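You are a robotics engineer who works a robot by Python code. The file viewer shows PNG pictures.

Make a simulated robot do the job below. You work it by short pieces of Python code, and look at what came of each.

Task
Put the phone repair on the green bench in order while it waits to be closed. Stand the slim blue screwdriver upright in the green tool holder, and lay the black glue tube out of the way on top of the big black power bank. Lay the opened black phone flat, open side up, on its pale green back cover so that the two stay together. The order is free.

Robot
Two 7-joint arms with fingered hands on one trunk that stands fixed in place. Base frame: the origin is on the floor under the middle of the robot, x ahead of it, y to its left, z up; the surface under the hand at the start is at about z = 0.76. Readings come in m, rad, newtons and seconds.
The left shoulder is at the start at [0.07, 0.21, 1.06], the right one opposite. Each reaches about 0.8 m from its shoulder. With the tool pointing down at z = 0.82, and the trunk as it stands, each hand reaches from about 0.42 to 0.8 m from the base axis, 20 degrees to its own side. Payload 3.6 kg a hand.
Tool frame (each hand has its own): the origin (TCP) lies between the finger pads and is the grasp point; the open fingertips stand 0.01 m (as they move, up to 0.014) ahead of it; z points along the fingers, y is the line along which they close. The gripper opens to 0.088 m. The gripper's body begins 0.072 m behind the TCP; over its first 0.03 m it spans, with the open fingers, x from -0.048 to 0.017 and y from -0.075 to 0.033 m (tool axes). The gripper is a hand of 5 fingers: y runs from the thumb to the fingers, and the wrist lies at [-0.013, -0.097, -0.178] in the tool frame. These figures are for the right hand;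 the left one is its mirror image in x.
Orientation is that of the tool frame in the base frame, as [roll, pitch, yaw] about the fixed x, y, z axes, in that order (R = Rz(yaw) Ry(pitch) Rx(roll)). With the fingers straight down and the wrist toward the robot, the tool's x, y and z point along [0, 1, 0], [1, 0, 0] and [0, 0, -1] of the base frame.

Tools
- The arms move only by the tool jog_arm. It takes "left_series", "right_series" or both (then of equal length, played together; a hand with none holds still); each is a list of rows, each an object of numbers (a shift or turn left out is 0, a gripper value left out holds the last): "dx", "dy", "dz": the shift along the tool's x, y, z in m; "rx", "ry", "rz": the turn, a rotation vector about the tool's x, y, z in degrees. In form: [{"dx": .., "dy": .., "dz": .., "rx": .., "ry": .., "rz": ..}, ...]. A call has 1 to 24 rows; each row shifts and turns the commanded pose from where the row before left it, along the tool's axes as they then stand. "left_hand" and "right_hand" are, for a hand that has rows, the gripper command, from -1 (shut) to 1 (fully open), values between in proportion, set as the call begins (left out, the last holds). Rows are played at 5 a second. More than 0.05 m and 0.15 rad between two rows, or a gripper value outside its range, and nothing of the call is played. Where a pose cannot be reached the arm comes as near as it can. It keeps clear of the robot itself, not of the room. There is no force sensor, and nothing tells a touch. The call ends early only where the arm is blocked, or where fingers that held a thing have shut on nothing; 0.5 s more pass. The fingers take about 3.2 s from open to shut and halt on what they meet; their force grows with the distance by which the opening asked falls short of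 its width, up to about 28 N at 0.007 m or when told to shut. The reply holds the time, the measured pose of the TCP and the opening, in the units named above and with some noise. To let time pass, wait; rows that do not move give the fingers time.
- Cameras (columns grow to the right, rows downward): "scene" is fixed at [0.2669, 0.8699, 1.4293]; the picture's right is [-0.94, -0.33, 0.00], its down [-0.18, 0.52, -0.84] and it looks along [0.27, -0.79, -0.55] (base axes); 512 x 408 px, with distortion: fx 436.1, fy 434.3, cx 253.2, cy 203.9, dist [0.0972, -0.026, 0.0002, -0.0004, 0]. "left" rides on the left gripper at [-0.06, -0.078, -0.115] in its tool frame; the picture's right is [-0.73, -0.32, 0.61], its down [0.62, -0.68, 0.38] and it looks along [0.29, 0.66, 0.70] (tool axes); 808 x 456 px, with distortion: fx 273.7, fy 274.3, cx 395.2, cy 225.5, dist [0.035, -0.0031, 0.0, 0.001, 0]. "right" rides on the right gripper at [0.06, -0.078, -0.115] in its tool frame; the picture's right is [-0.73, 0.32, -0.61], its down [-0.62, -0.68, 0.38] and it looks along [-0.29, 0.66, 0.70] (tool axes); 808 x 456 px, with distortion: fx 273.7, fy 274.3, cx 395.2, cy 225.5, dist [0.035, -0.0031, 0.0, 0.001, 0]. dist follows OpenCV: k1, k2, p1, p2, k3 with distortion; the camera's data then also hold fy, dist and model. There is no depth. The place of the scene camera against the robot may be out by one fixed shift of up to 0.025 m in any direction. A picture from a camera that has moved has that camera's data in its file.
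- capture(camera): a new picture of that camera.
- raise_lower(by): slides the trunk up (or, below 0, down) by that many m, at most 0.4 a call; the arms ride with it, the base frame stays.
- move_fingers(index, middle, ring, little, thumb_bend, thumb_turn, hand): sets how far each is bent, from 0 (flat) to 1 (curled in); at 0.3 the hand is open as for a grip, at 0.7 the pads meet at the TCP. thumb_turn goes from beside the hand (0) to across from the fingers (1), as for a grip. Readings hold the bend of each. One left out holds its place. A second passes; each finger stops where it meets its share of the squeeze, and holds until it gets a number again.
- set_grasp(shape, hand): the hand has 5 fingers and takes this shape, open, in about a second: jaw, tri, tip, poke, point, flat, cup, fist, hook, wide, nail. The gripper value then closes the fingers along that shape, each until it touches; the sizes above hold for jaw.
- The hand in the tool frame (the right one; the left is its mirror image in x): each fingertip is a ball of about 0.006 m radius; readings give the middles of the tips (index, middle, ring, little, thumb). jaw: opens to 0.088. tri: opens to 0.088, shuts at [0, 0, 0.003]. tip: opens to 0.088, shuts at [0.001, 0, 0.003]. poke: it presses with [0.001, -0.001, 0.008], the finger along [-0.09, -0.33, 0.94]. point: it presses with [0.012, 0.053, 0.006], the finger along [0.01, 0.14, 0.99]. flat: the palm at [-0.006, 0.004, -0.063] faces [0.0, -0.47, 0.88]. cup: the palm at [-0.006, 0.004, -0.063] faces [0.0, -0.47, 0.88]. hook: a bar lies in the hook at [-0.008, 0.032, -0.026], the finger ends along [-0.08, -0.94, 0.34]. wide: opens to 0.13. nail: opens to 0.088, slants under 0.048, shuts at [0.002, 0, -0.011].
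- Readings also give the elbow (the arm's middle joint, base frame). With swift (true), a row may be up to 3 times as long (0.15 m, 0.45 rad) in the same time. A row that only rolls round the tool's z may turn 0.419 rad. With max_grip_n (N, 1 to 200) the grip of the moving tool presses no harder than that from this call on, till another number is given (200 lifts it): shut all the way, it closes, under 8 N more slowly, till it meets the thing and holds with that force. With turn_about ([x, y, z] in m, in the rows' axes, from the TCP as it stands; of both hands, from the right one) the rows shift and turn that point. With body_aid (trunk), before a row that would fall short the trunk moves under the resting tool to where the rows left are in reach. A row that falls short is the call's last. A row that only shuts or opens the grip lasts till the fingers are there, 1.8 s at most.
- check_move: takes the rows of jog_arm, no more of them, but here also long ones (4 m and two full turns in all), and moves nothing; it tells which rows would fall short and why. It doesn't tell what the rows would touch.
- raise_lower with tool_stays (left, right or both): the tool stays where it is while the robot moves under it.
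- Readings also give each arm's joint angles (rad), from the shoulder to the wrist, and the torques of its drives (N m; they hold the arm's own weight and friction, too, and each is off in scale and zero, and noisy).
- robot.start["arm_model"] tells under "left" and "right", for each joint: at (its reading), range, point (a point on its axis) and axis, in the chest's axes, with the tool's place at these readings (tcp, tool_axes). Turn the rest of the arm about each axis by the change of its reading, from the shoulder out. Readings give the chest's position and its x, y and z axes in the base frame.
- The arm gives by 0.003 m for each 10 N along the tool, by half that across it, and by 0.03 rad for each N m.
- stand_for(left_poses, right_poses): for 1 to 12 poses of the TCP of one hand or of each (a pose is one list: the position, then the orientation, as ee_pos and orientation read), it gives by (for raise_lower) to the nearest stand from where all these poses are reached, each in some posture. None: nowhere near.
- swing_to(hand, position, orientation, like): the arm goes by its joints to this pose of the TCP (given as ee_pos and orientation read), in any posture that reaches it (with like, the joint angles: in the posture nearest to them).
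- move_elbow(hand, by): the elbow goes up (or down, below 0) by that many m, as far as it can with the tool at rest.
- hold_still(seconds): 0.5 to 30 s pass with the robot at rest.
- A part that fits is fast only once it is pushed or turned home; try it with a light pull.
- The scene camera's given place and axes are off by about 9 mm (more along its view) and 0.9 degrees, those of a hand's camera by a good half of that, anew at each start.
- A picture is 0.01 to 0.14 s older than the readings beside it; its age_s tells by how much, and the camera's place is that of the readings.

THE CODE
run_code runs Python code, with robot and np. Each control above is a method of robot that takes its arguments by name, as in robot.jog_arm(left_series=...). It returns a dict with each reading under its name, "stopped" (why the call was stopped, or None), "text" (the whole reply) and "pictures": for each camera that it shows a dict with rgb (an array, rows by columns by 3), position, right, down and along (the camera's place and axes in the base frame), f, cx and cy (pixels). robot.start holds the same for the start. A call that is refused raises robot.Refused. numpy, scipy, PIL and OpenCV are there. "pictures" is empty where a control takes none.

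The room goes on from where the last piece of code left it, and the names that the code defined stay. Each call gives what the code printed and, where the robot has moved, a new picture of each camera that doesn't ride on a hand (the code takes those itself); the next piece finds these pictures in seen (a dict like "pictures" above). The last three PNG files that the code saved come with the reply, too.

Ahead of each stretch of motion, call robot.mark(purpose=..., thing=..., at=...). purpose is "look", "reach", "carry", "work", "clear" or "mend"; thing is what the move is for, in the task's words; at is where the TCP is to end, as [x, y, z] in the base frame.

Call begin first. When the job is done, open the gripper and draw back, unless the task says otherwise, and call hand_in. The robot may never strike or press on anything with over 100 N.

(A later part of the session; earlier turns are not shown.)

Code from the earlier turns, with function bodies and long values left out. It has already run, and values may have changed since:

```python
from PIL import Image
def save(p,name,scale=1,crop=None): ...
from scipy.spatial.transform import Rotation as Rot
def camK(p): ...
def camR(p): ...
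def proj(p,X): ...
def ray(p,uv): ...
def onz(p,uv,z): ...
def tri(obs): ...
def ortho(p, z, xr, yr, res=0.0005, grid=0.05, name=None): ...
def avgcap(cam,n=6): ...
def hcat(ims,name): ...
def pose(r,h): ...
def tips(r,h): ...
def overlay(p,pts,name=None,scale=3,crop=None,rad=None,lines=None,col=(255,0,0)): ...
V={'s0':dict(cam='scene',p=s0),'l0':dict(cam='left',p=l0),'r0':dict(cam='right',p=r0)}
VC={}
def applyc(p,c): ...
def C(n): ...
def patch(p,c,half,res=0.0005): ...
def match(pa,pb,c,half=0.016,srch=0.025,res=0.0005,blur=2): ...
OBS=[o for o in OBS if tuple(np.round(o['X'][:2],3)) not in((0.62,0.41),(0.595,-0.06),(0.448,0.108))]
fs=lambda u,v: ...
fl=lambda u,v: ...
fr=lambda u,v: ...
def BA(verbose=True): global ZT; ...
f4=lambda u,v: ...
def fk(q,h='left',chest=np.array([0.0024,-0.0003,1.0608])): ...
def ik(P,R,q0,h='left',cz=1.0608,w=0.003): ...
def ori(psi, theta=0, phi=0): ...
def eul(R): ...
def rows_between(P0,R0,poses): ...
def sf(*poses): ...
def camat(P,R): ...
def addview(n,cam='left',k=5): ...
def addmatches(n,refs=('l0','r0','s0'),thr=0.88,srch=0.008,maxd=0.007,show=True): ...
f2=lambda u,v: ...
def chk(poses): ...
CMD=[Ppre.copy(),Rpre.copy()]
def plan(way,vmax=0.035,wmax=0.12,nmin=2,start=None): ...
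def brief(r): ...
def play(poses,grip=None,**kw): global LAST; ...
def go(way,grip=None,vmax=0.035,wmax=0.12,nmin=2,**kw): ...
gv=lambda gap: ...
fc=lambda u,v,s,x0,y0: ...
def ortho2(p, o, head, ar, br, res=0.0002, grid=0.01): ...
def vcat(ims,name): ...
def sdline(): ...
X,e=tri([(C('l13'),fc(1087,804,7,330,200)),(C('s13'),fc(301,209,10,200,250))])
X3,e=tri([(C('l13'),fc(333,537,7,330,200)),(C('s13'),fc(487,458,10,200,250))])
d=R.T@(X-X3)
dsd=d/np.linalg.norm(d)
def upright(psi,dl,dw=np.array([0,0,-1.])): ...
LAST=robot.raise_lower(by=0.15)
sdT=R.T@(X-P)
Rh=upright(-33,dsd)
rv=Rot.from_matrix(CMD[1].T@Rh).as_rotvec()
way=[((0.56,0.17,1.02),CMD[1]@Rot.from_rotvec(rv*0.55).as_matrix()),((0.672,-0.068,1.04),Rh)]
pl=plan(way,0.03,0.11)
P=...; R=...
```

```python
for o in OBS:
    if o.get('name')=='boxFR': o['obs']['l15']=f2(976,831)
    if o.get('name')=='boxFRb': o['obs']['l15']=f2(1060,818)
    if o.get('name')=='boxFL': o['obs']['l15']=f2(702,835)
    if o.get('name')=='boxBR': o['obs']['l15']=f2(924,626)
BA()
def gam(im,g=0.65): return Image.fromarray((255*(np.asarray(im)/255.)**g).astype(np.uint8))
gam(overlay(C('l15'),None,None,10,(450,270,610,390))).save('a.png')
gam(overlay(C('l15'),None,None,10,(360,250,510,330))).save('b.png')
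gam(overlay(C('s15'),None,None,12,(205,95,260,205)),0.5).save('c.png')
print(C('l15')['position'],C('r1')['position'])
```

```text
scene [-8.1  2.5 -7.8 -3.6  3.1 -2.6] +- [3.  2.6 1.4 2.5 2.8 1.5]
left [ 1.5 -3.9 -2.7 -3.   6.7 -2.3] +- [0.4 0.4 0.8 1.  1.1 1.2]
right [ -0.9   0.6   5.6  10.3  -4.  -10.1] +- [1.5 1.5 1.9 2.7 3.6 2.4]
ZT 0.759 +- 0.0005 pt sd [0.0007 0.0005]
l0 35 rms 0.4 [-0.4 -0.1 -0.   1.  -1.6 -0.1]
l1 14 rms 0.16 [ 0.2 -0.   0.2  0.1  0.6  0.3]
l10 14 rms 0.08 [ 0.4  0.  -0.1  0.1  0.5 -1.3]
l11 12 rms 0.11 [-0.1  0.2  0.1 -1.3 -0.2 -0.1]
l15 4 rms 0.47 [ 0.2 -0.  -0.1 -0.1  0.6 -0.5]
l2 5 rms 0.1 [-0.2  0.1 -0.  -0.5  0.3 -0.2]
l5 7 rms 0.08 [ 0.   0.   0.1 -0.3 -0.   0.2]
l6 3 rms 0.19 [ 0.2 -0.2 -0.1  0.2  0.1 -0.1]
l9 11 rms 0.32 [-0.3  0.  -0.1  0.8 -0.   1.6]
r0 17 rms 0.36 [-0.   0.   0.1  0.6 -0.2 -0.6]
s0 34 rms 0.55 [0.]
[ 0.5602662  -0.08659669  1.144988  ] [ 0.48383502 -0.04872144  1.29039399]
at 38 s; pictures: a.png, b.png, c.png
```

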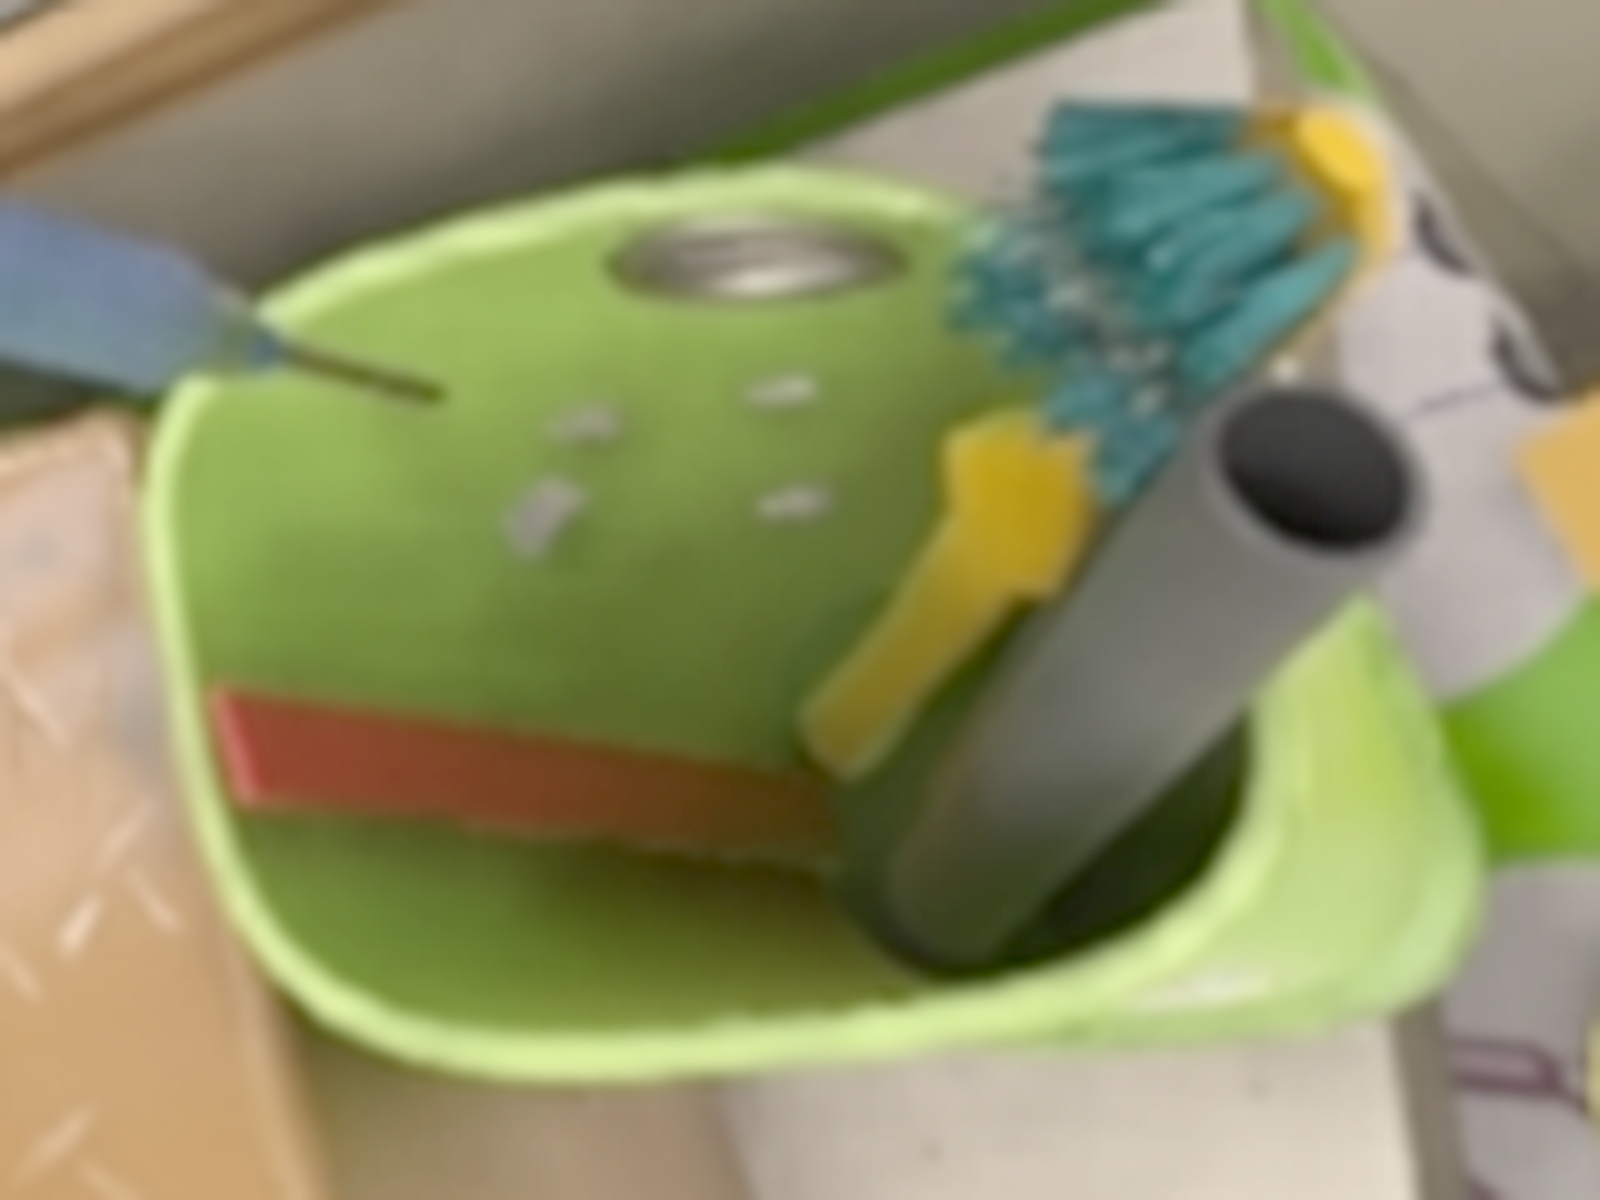

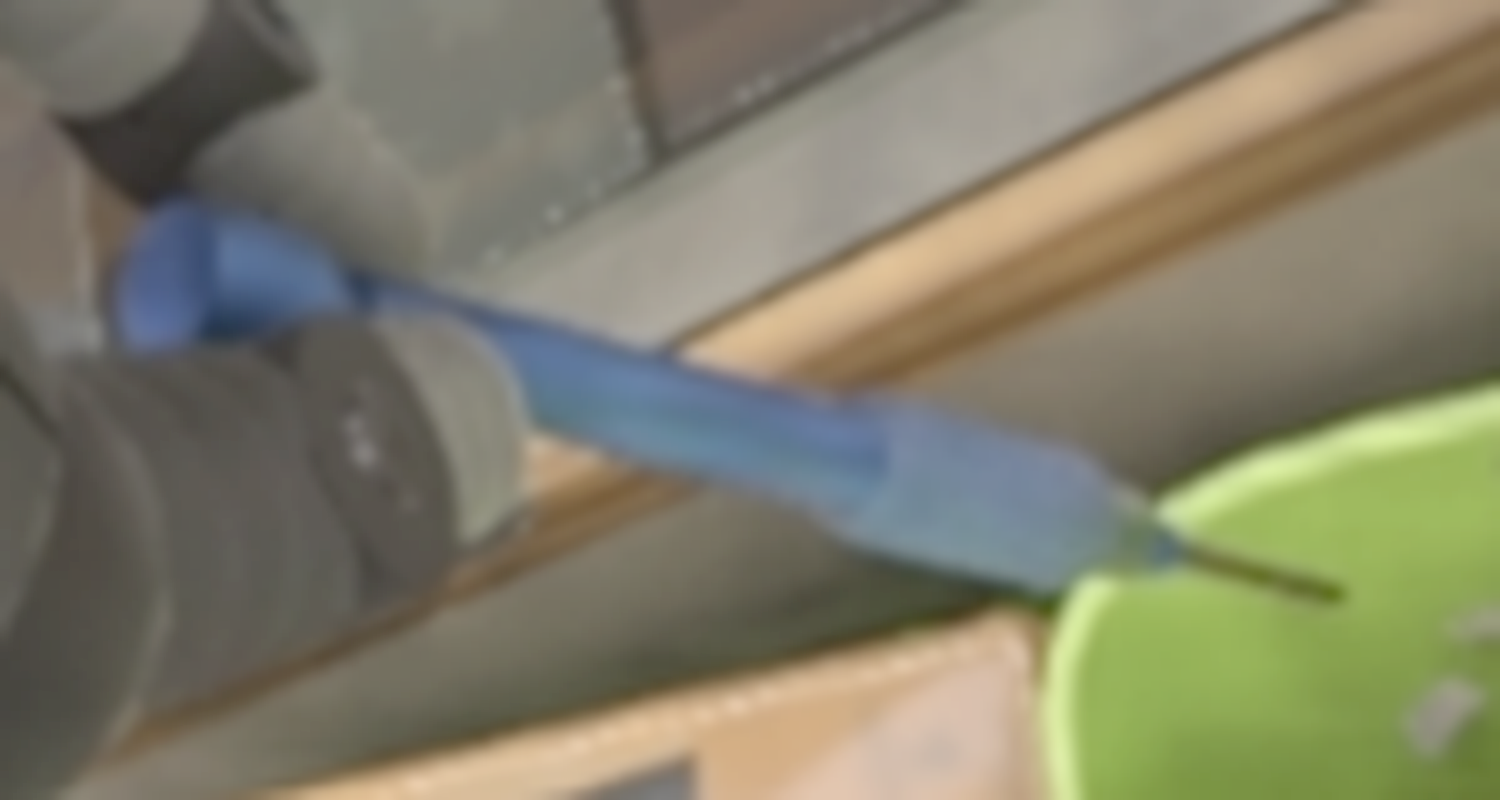

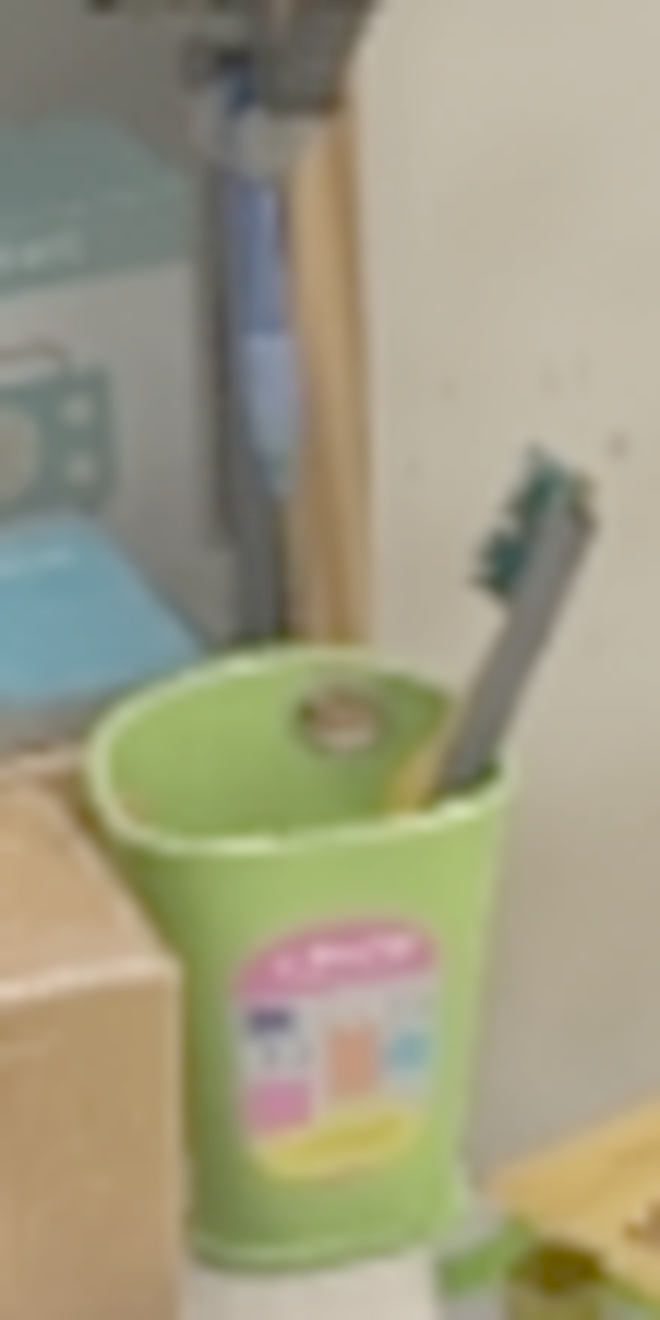

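```python
fa=lambda u,v:fc(u,v,10,450,270); fr1=lambda u,v:fc(u,v,12,235,215); fsc=lambda u,v:fc(u,v,12,205,95)
p=C('l15')
for o in OBS:
    if o.get('name') in('slabFR','boxFRb'): print(o['name'],o['X'].round(4))
gt,e=tri([(p,fa(1315,470)),(C('r1'),fr1(663,890)),(C('s15'),fsc(573,512)),(C('l9'),f2(1271,14))]);print('grey top',gt.round(4),e)
yt,e=tri([(p,fa(1015,470)),(C('r1'),fr1(620,750)),(C('s15'),fsc(410,790))]);print('yellow mid',yt.round(4),e)
bt,e=tri([(p,fa(1340,150)),(C('s15'),fsc(585,485)),(C('l9'),f2(1280,5))]);print('brush top',bt.round(4),e)
rt,e=tri([(p,fa(232,745)),(C('r1'),fr1(515,170)),(C('l9'),f2(1146,243))]);print('red top',rt.round(4),e)
print('yellow bottom',tri([(p,fa(830,745)),(C('r1'),fr1(345,570))]))
ZF=0.787
for nm,uv in dict(yb=(830,745),gb=(945,920),rb=(835,825)).items(): print(nm,onz(p,fa(*uv),ZF).round(4))
P,R=pose(LAST,'left')
J,e=tri([(p,fa(280,350)),(C('s15'),fsc(279,500))]);print('junction',J.round(4),e)
G,e=tri([(p,fc(880,468,10,360,250)),(C('s15'),fsc(268,335))]);print('grip top',G.round(4),e)
# the cap: on the ray, at tool y=0
o_,d_=ray(p,fc(163,280,10,360,250));cap=o_+d_*((0.0005-R[:,1]@(o_-P))/(R[:,1]@d_));print('cap',cap.round(4),(R.T@(cap-P)).round(4))
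o_,d_=ray(p,fa(441,396))
ts=np.linspace(0.15,0.3,3000);pp=o_+ts[:,None]*d_
for Ls in(0.120,0.1215):
    tip=pp[np.argmin(abs(np.linalg.norm(pp-cap,axis=1)-Ls))];print('tip',tip.round(4),(R.T@(tip-P)).round(4))
print('pinch',tips(LAST,'left')[[0,4]].mean(0))
hcat([gam(ortho(p,ZF,(0.60,0.73),(-0.135,-0.005),0.00025,0.01)),ortho(p,0.896,(0.60,0.73),(-0.135,-0.005),0.00025,0.01),ortho(C('l9'),0.783,(0.60,0.73),(-0.135,-0.005),0.00025,0.01)],'b.png')
```

```text
boxFRb [0.6665 0.0045 0.784 ]
slabFR [0.5828 0.0466 0.7826]
grey top [ 0.6097 -0.0981  0.9535] [0.0007, 0.0005, 0.0006, 0.0001]
yellow mid [ 0.6469 -0.0937  0.882 ] [0.0013, 0.0014, 0.0003]
brush top [ 0.6134 -0.116   0.9519] [0.0003, 0.0004, 0.0006]
red top [ 0.691  -0.0409  0.899 ] [0.0005, 0.001, 0.0005]
yellow bottom (array([ 0.68191059, -0.05819484,  0.79360799]), [0.0003, 0.0003])
yb [ 0.6845 -0.0575  0.787 ]
gb [ 0.6682 -0.0468  0.787 ]
rb [ 0.6812 -0.0499  0.787 ]
junction [ 0.6691 -0.0773  0.9557] [0.0008, 0.0008]
grip top [ 0.6691 -0.0751  0.9939] [0.0013, 0.0013]
cap [ 0.6721 -0.0707  1.0513] [ 0.0007  0.0005 -0.0106]
tip [ 0.668  -0.0787  0.9317] [-0.0185 -0.0064  0.1077]
tip [ 0.6688 -0.0787  0.9301] [-0.0182 -0.0059  0.1092]
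pinch [ 0.67209875 -0.07185462  1.03795725]
at 38 s; pictures: b.png
```

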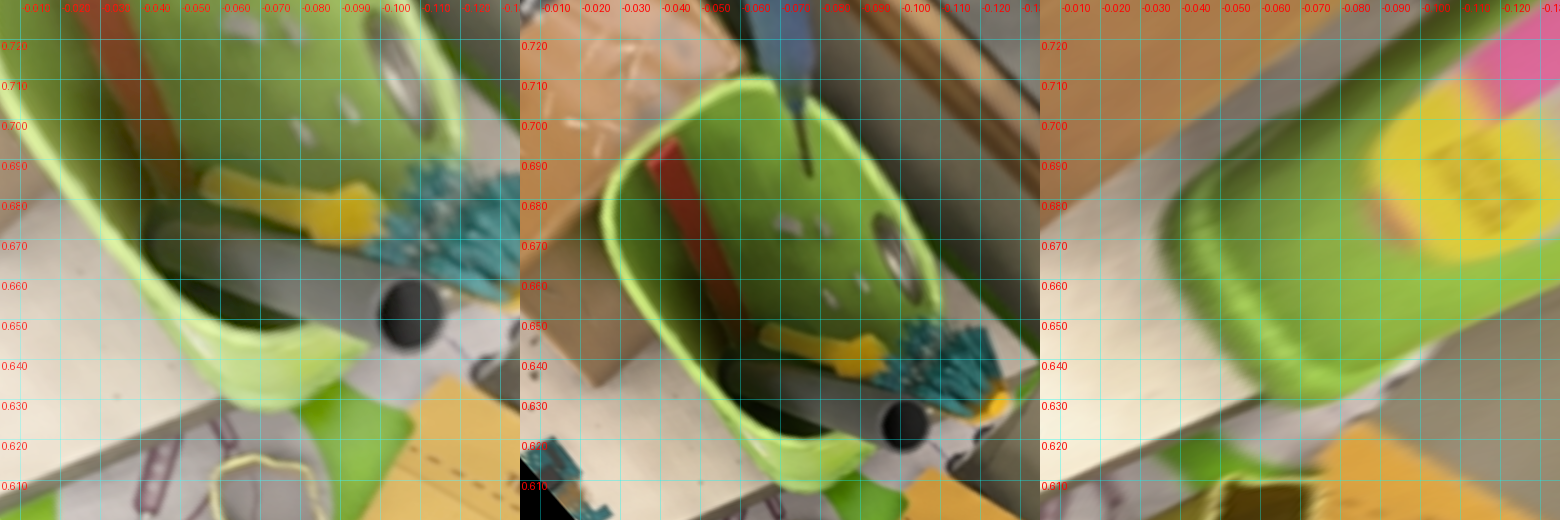

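```python
P,R=pose(LAST,'left')
sdE=R.T@(cap-P);sdT=np.array([-0.0183,-0.0061,0.1086]);dsd=(sdT-sdE)/np.linalg.norm(sdT-sdE)
U=np.array([0.819,0.574,0]);W=np.array([0.574,-0.819,0]);H=np.array([0.664,-0.067,0])
dw=np.array([0,0,-1.])-0.065*U;dw/=np.linalg.norm(dw)
Rh=upright(-35,dsd,dw)
bias=np.array([0.0003,-0.002,0.0005])
tipF=np.array([0.6752,-0.0545,0.788])
tcp=lambda z:tipF+dw*(z-tipF[2])/dw[2]-Rh@sdT-bias
print(tcp(0.91),tcp(0.83),tcp(0.788))
go([(tcp(0.912),Rh),(tcp(0.87),Rh),(tcp(0.825),Rh)],vmax=0.018)
addview('l16',k=6);addview('s16','scene',4)
P,R=pose(LAST,'left');print(P+R@sdT)
gam(overlay(C('l16'),[tipF],None,5,(340,220,680,456),None,lines=[sdline()])).save('l.png')
gam(overlay(C('s16'),None,None,7,(150,90,330,220),0.006,lines=[sdline()])).save('s.png')
```

```text
[ 0.68790012 -0.04306321  1.01949944] [ 0.68364132 -0.04604801  0.93949944] [ 0.68140545 -0.04761503  0.89749944]
t 41.0 stopped None pos [ 0.6838 -0.0473  0.9355] err mm [ 0.4 -1.1  1. ] rot err [ 0.001 -0.001 -0.   ] gap 0.005
 tips [[-0.0014, 0.0063, 0.0034], [0.0068, -0.0016, -0.0491], [0.021, -0.0037, -0.0549], [0.0315, -0.005, -0.0597], [-0.0015, -0.0058, 0.0019]] bend [0.69, 1.0, 1.0, 1.0, 0.69, 1.0]
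 q [1.19, 0.009, -1.108, 0.855, 0.799, -0.972, 0.141] tau [15.46, -1.84, 4.18, 3.45, -0.13, 0.43, 0.05] elbow [0.3632, 0.1853, 1.1053] chest [0.0041, -0.0012, 1.2097]
["left joints allow a turn about the tool's z of: [0.349, -1.047]"]
[ 0.67745563 -0.05210497  0.82548763]
at 41 s; pictures: scene, l.png, s.png
```

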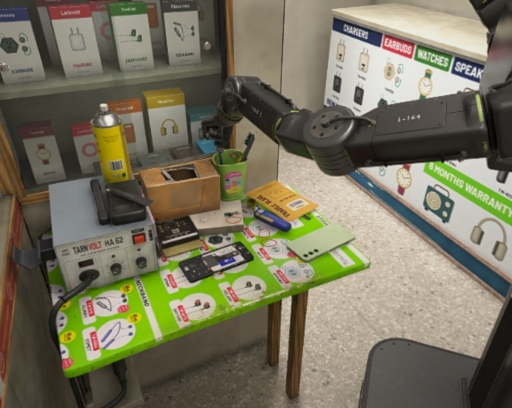

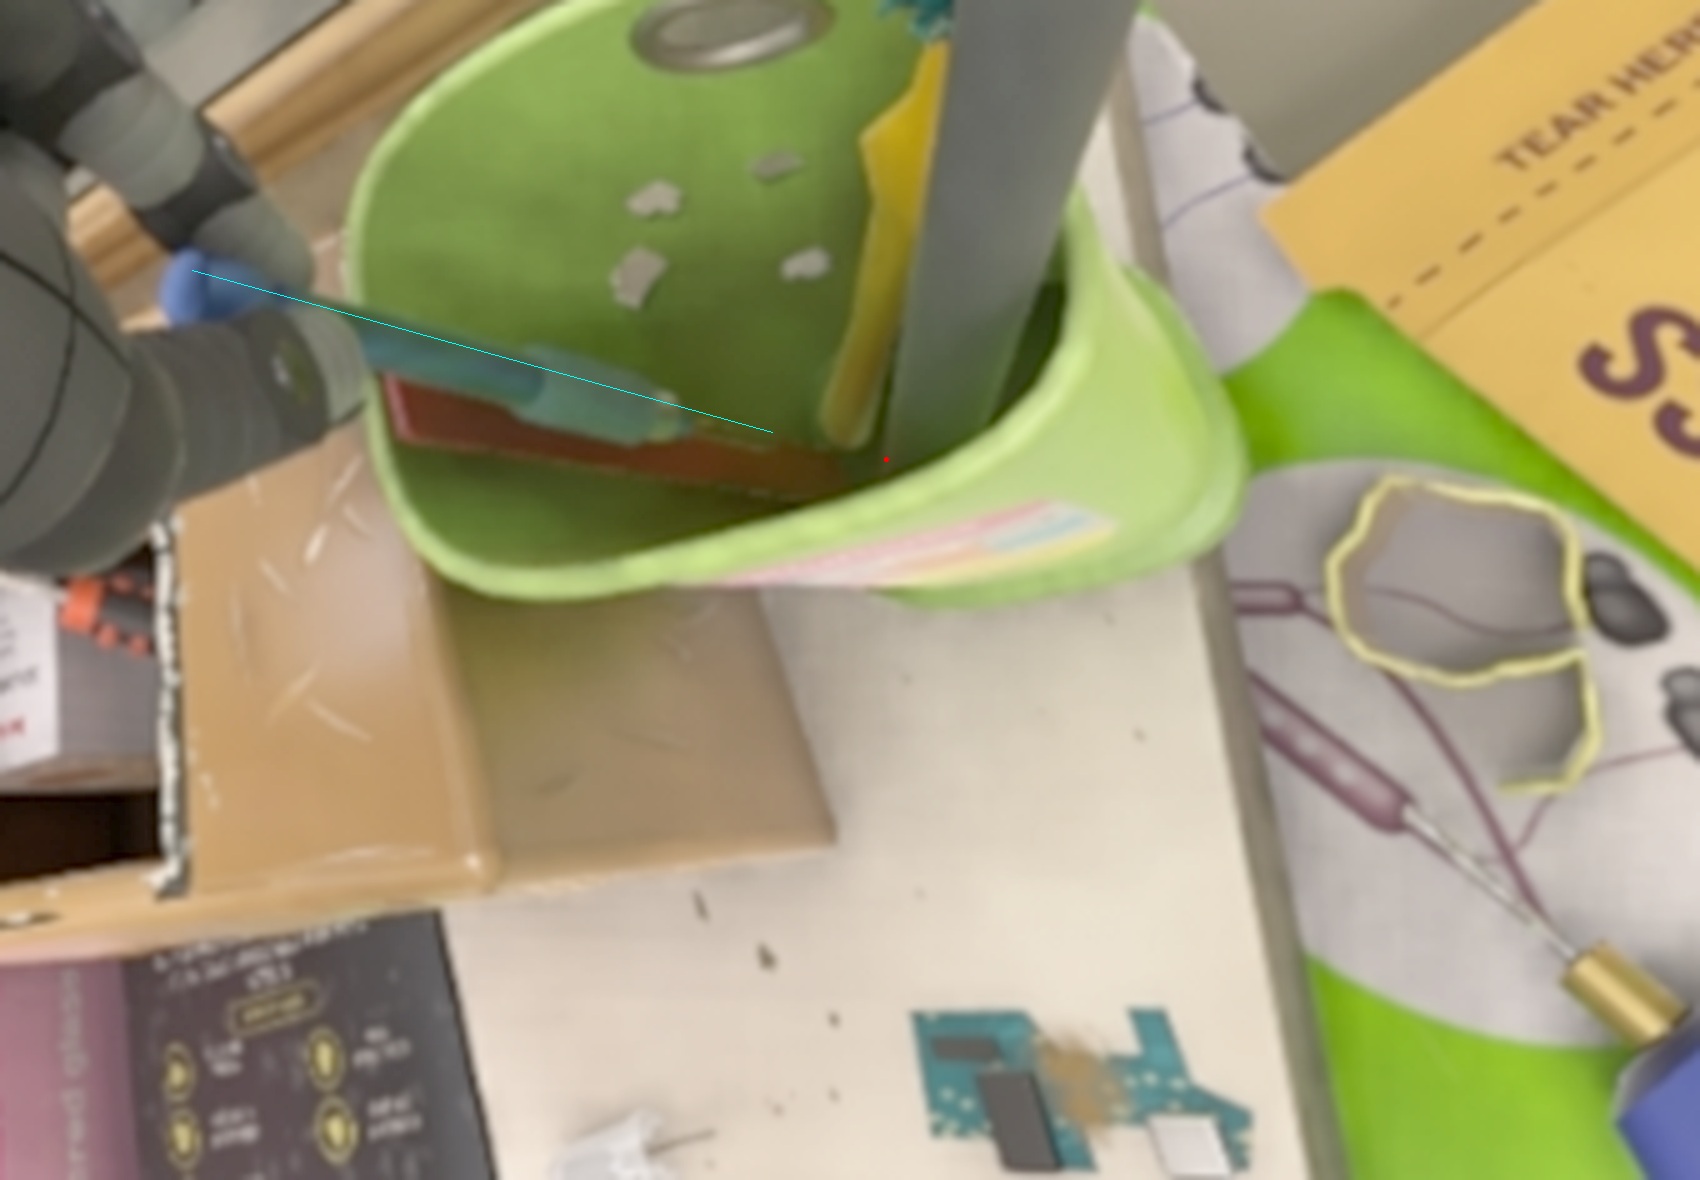

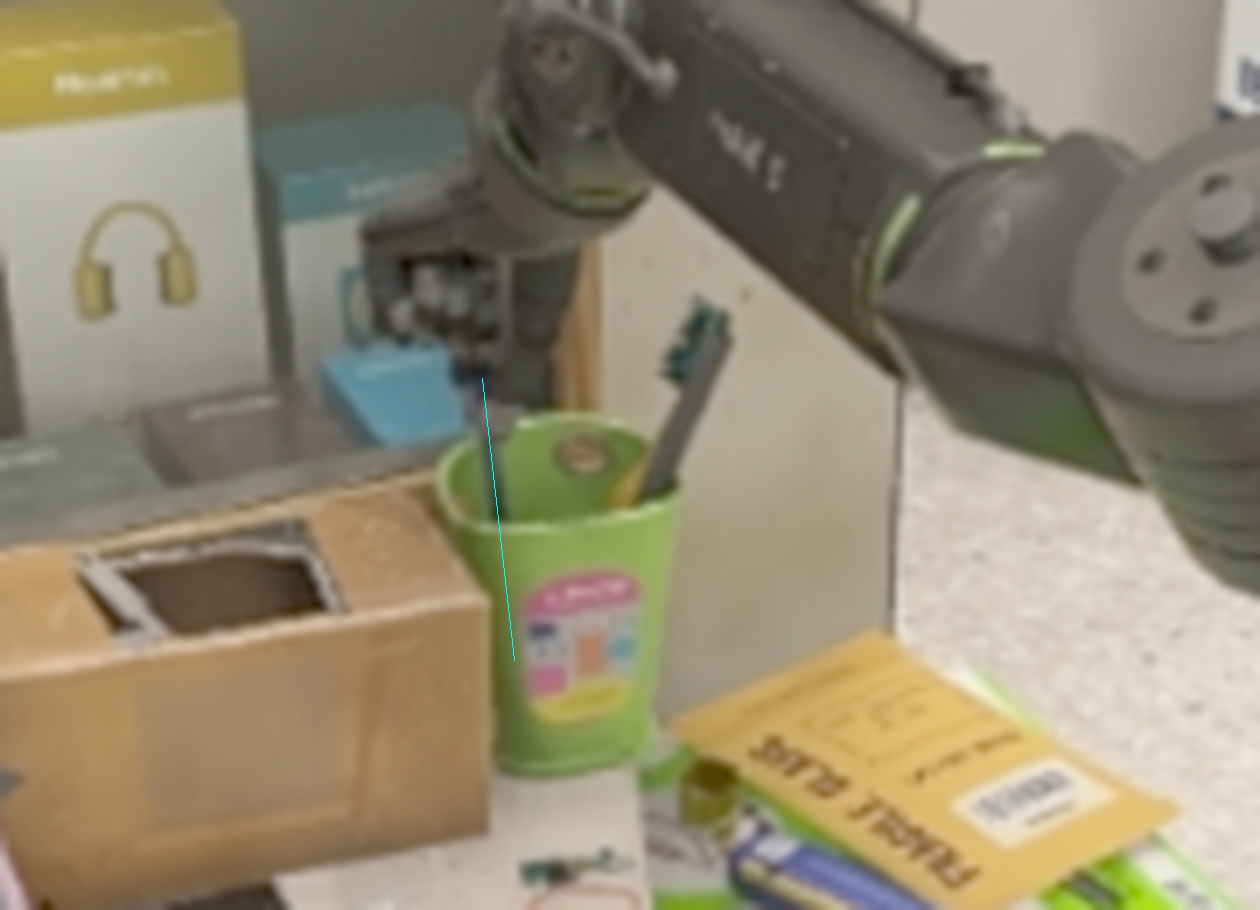

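```python
f16=lambda u,v:fc(u,v,5,340,220)
for o in OBS:
    if o.get('name')=='boxFR': o['obs']['l16']=f16(497,888)
    if o.get('name')=='boxFRb': o['obs']['l16']=f16(837,843)
for nm,a,b,c in(('sp1',(585,425),(654,200),(667,475)),('sp2',(785,390),(776,164),(665,618)),('sp3',(543,517),(638,277),(597,418)),('sp4',(793,502),(806,264),(553,600))):
    o=dict(l15=fa(*a),l16=f16(*b),r0=fr1(*c));X,e=tri([(C(n),uv) for n,uv in o.items()]);OBS.append(dict(plane=False,X=X,obs=o,name=nm,sig=0.5))
BA(False);print(VC['l15'].round(4),VC['l16'].round(4))
print('yellow bottom',tri([(C('l15'),fa(830,745)),(C('l16'),f16(842,428))]))
print('yellow corner',tri([(C('l15'),fa(850,780)),(C('l16'),f16(860,448))]))
print('red top',tri([(C('l15'),fa(243,803)),(C('l16'),f16(402,441))]))
print('red foot',tri([(C('l15'),fa(835,825)),(C('l16'),f16(843,478))]))
print(onz(C('l16'),f16(842,428),ZF),onz(C('l15'),fa(830,745),ZF))
# tip in the camera's own frame, as measured in l15
p15=C('l15');tipc=camR(p)@(np.array([0.6684,-0.0787,0.931])-p['position']);capc=camR(p)@(cap-p['position'])
def incam(n): q=C(n);return q['position']+camR(q).T@capc,q['position']+camR(q).T@tipc
print(incam('l16'),tipF+dw*(0.825-tipF[2])/dw[2])
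```

```text
[ 0.0001  0.0004 -0.0003 -0.0014  0.0005 -0.0001] [ 0.0003 -0.0006  0.0002  0.0013  0.0003 -0.0002]
yellow bottom (array([ 0.68158571, -0.05749384,  0.79463626]), [0.0003, 0.0003])
yellow corner (array([ 0.67942849, -0.05515285,  0.79115605]), [0.0007, 0.0007])
red top (array([ 0.68792427, -0.03606809,  0.89828371]), [0.0002, 0.0002])
red foot (array([ 0.67852446, -0.04984481,  0.79469561]), [0.0001, 0.0001])
[ 0.68469904 -0.05762566  0.787     ] [ 0.68444188 -0.05662228  0.787     ]
(array([ 0.68354859, -0.04652983,  0.94677377]), array([ 0.67689642, -0.0509639 ,  0.82636707])) [ 0.6771697  -0.05311953  0.825     ]
at 41 s; pictures: none, as the robot has not moved
```

```python
dlt=np.array([0.6748,-0.0542,0.792])-incam('l16')[1];print(dlt)
go([(CMD[0]+dlt,CMD[1])],vmax=0.01)
addview('l17',k=6);addview('s17','scene',4)
print(incam('l17'))
gam(overlay(C('l17'),None,None,5,(320,180,660,456),None,lines=[incam('l17')])).save('l.png')
gam(overlay(C('s17'),None,None,7,(150,90,330,220),0.006)).save('s.png')
```

```text
[-0.00209642 -0.0032361  -0.03436707]
t 42.5 stopped None pos [ 0.6806 -0.0488  0.9003] err mm [-0.7  0.7  0.2] rot err [ 0.001 -0.003 -0.002] gap 0.005
 tips [[-0.0014, 0.0063, 0.0034], [0.0068, -0.0016, -0.0491], [0.021, -0.0037, -0.0549], [0.0315, -0.005, -0.0597], [-0.0015, -0.0058, 0.0019]] bend [0.69, 1.0, 1.0, 1.0, 0.69, 1.0]
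 q [1.143, -0.016, -1.117, 0.796, 0.775, -0.902, 0.129] tau [15.04, -1.69, 3.71, 3.1, -0.13, 0.56, 0.05] elbow [0.3548, 0.1805, 1.0959] chest [0.0041, -0.0013, 1.2097]
["left joints allow a turn about the tool's z of: [0.349, -1.047]"]
(array([ 0.68071174, -0.04951539,  0.91314337]), array([ 0.67430132, -0.05364825,  0.79271284]))
at 43 s; pictures: scene, l.png, s.png
```

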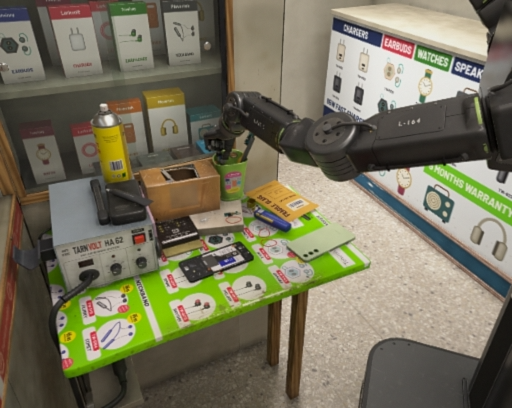

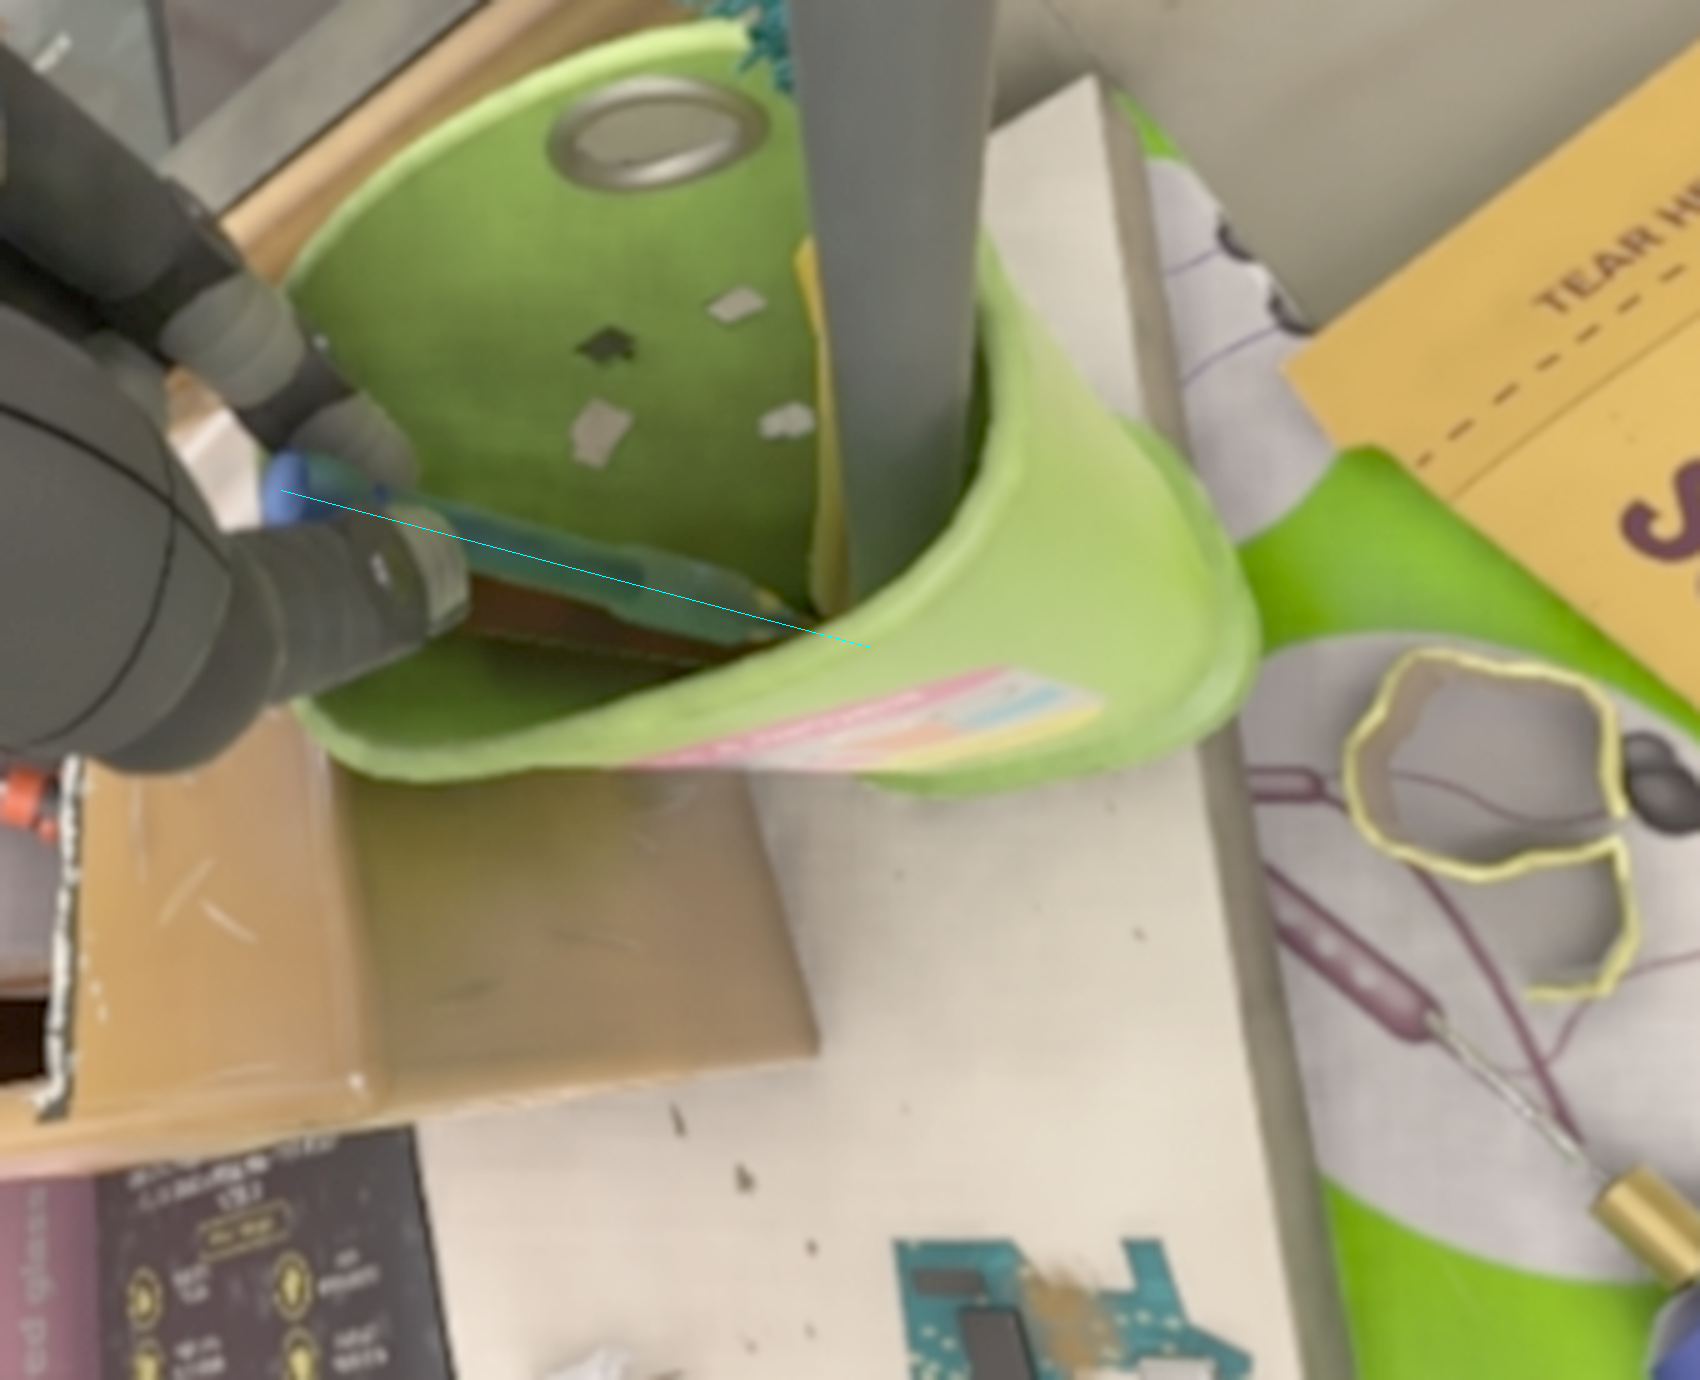

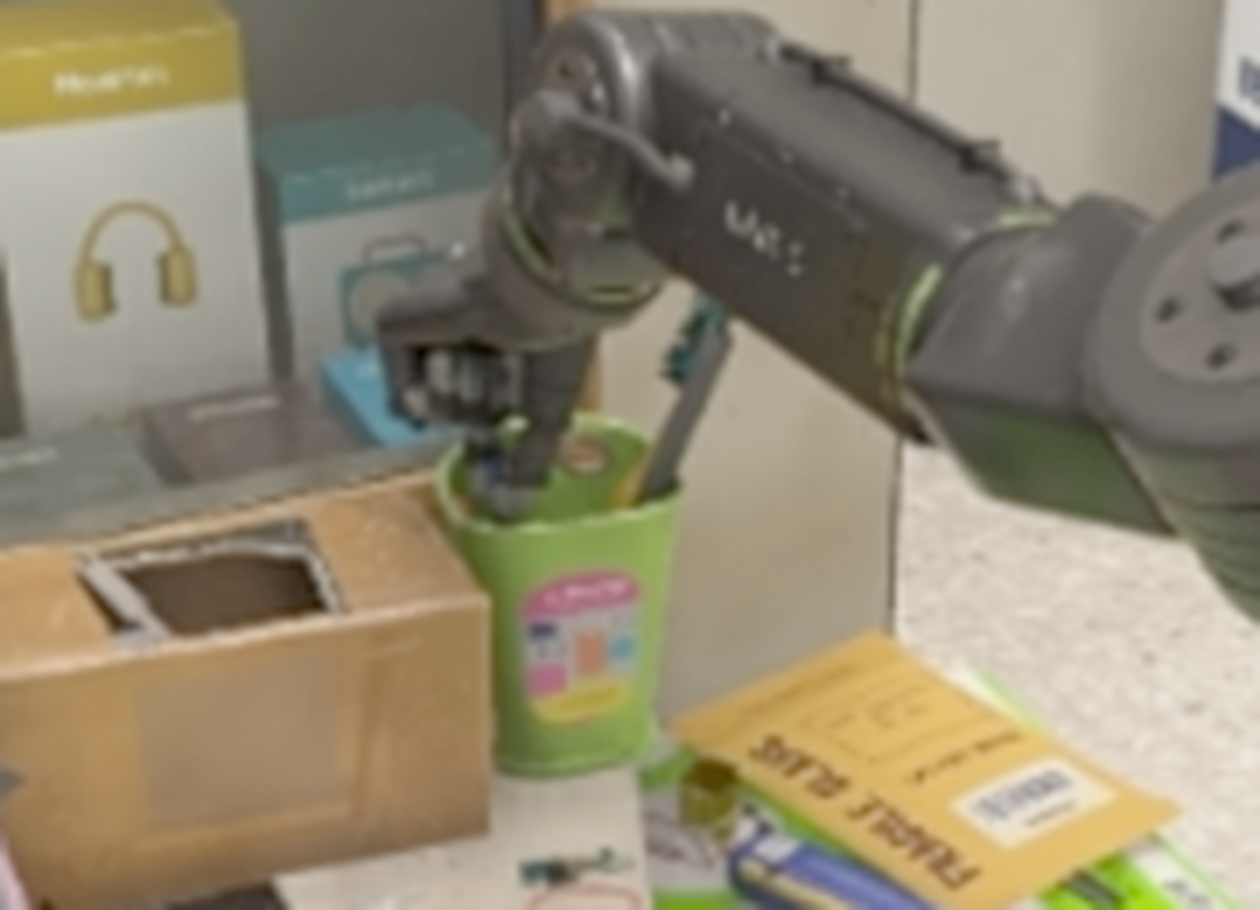

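```python
robot.mark(purpose='clear',thing='slim blue screwdriver',at=[0.675,-0.04,0.99])
P=CMD[0]+[0,0,-0.002]
play([(P,CMD[1])]*4,grip=gv(0.016))
addview('l18',k=4);addview('s18','scene',3)
gam(overlay(C('l18'),None,None,5,(320,180,660,456),None,lines=[incam('l18')])).save('l.png')
gam(overlay(C('s18'),None,None,7,(150,90,330,220),0.006)).save('s.png')
```

```text
t 43.9 stopped None pos [ 0.6805 -0.0501  0.8985] err mm [-0.8 -0.6  0.4] rot err [-0.    -0.001 -0.   ] gap 0.0157
 tips [[0.0, 0.0142, 0.003], [0.0071, -0.0033, -0.0422], [0.0217, -0.006, -0.0513], [0.0312, -0.0069, -0.0547], [0.0003, -0.0144, 0.002]] bend [0.62, 0.95, 0.98, 0.99, 0.63, 1.0]
 q [1.141, -0.019, -1.117, 0.785, 0.773, -0.895, 0.126] tau [15.54, -2.38, 3.58, 3.5, -0.12, 0.47, 0.06] elbow [0.3519, 0.1777, 1.0937] chest [0.0041, -0.0013, 1.2097]
["left joints allow a turn about the tool's z of: [0.349, -0.873]"]
at 44 s; pictures: scene, l.png, s.png
```

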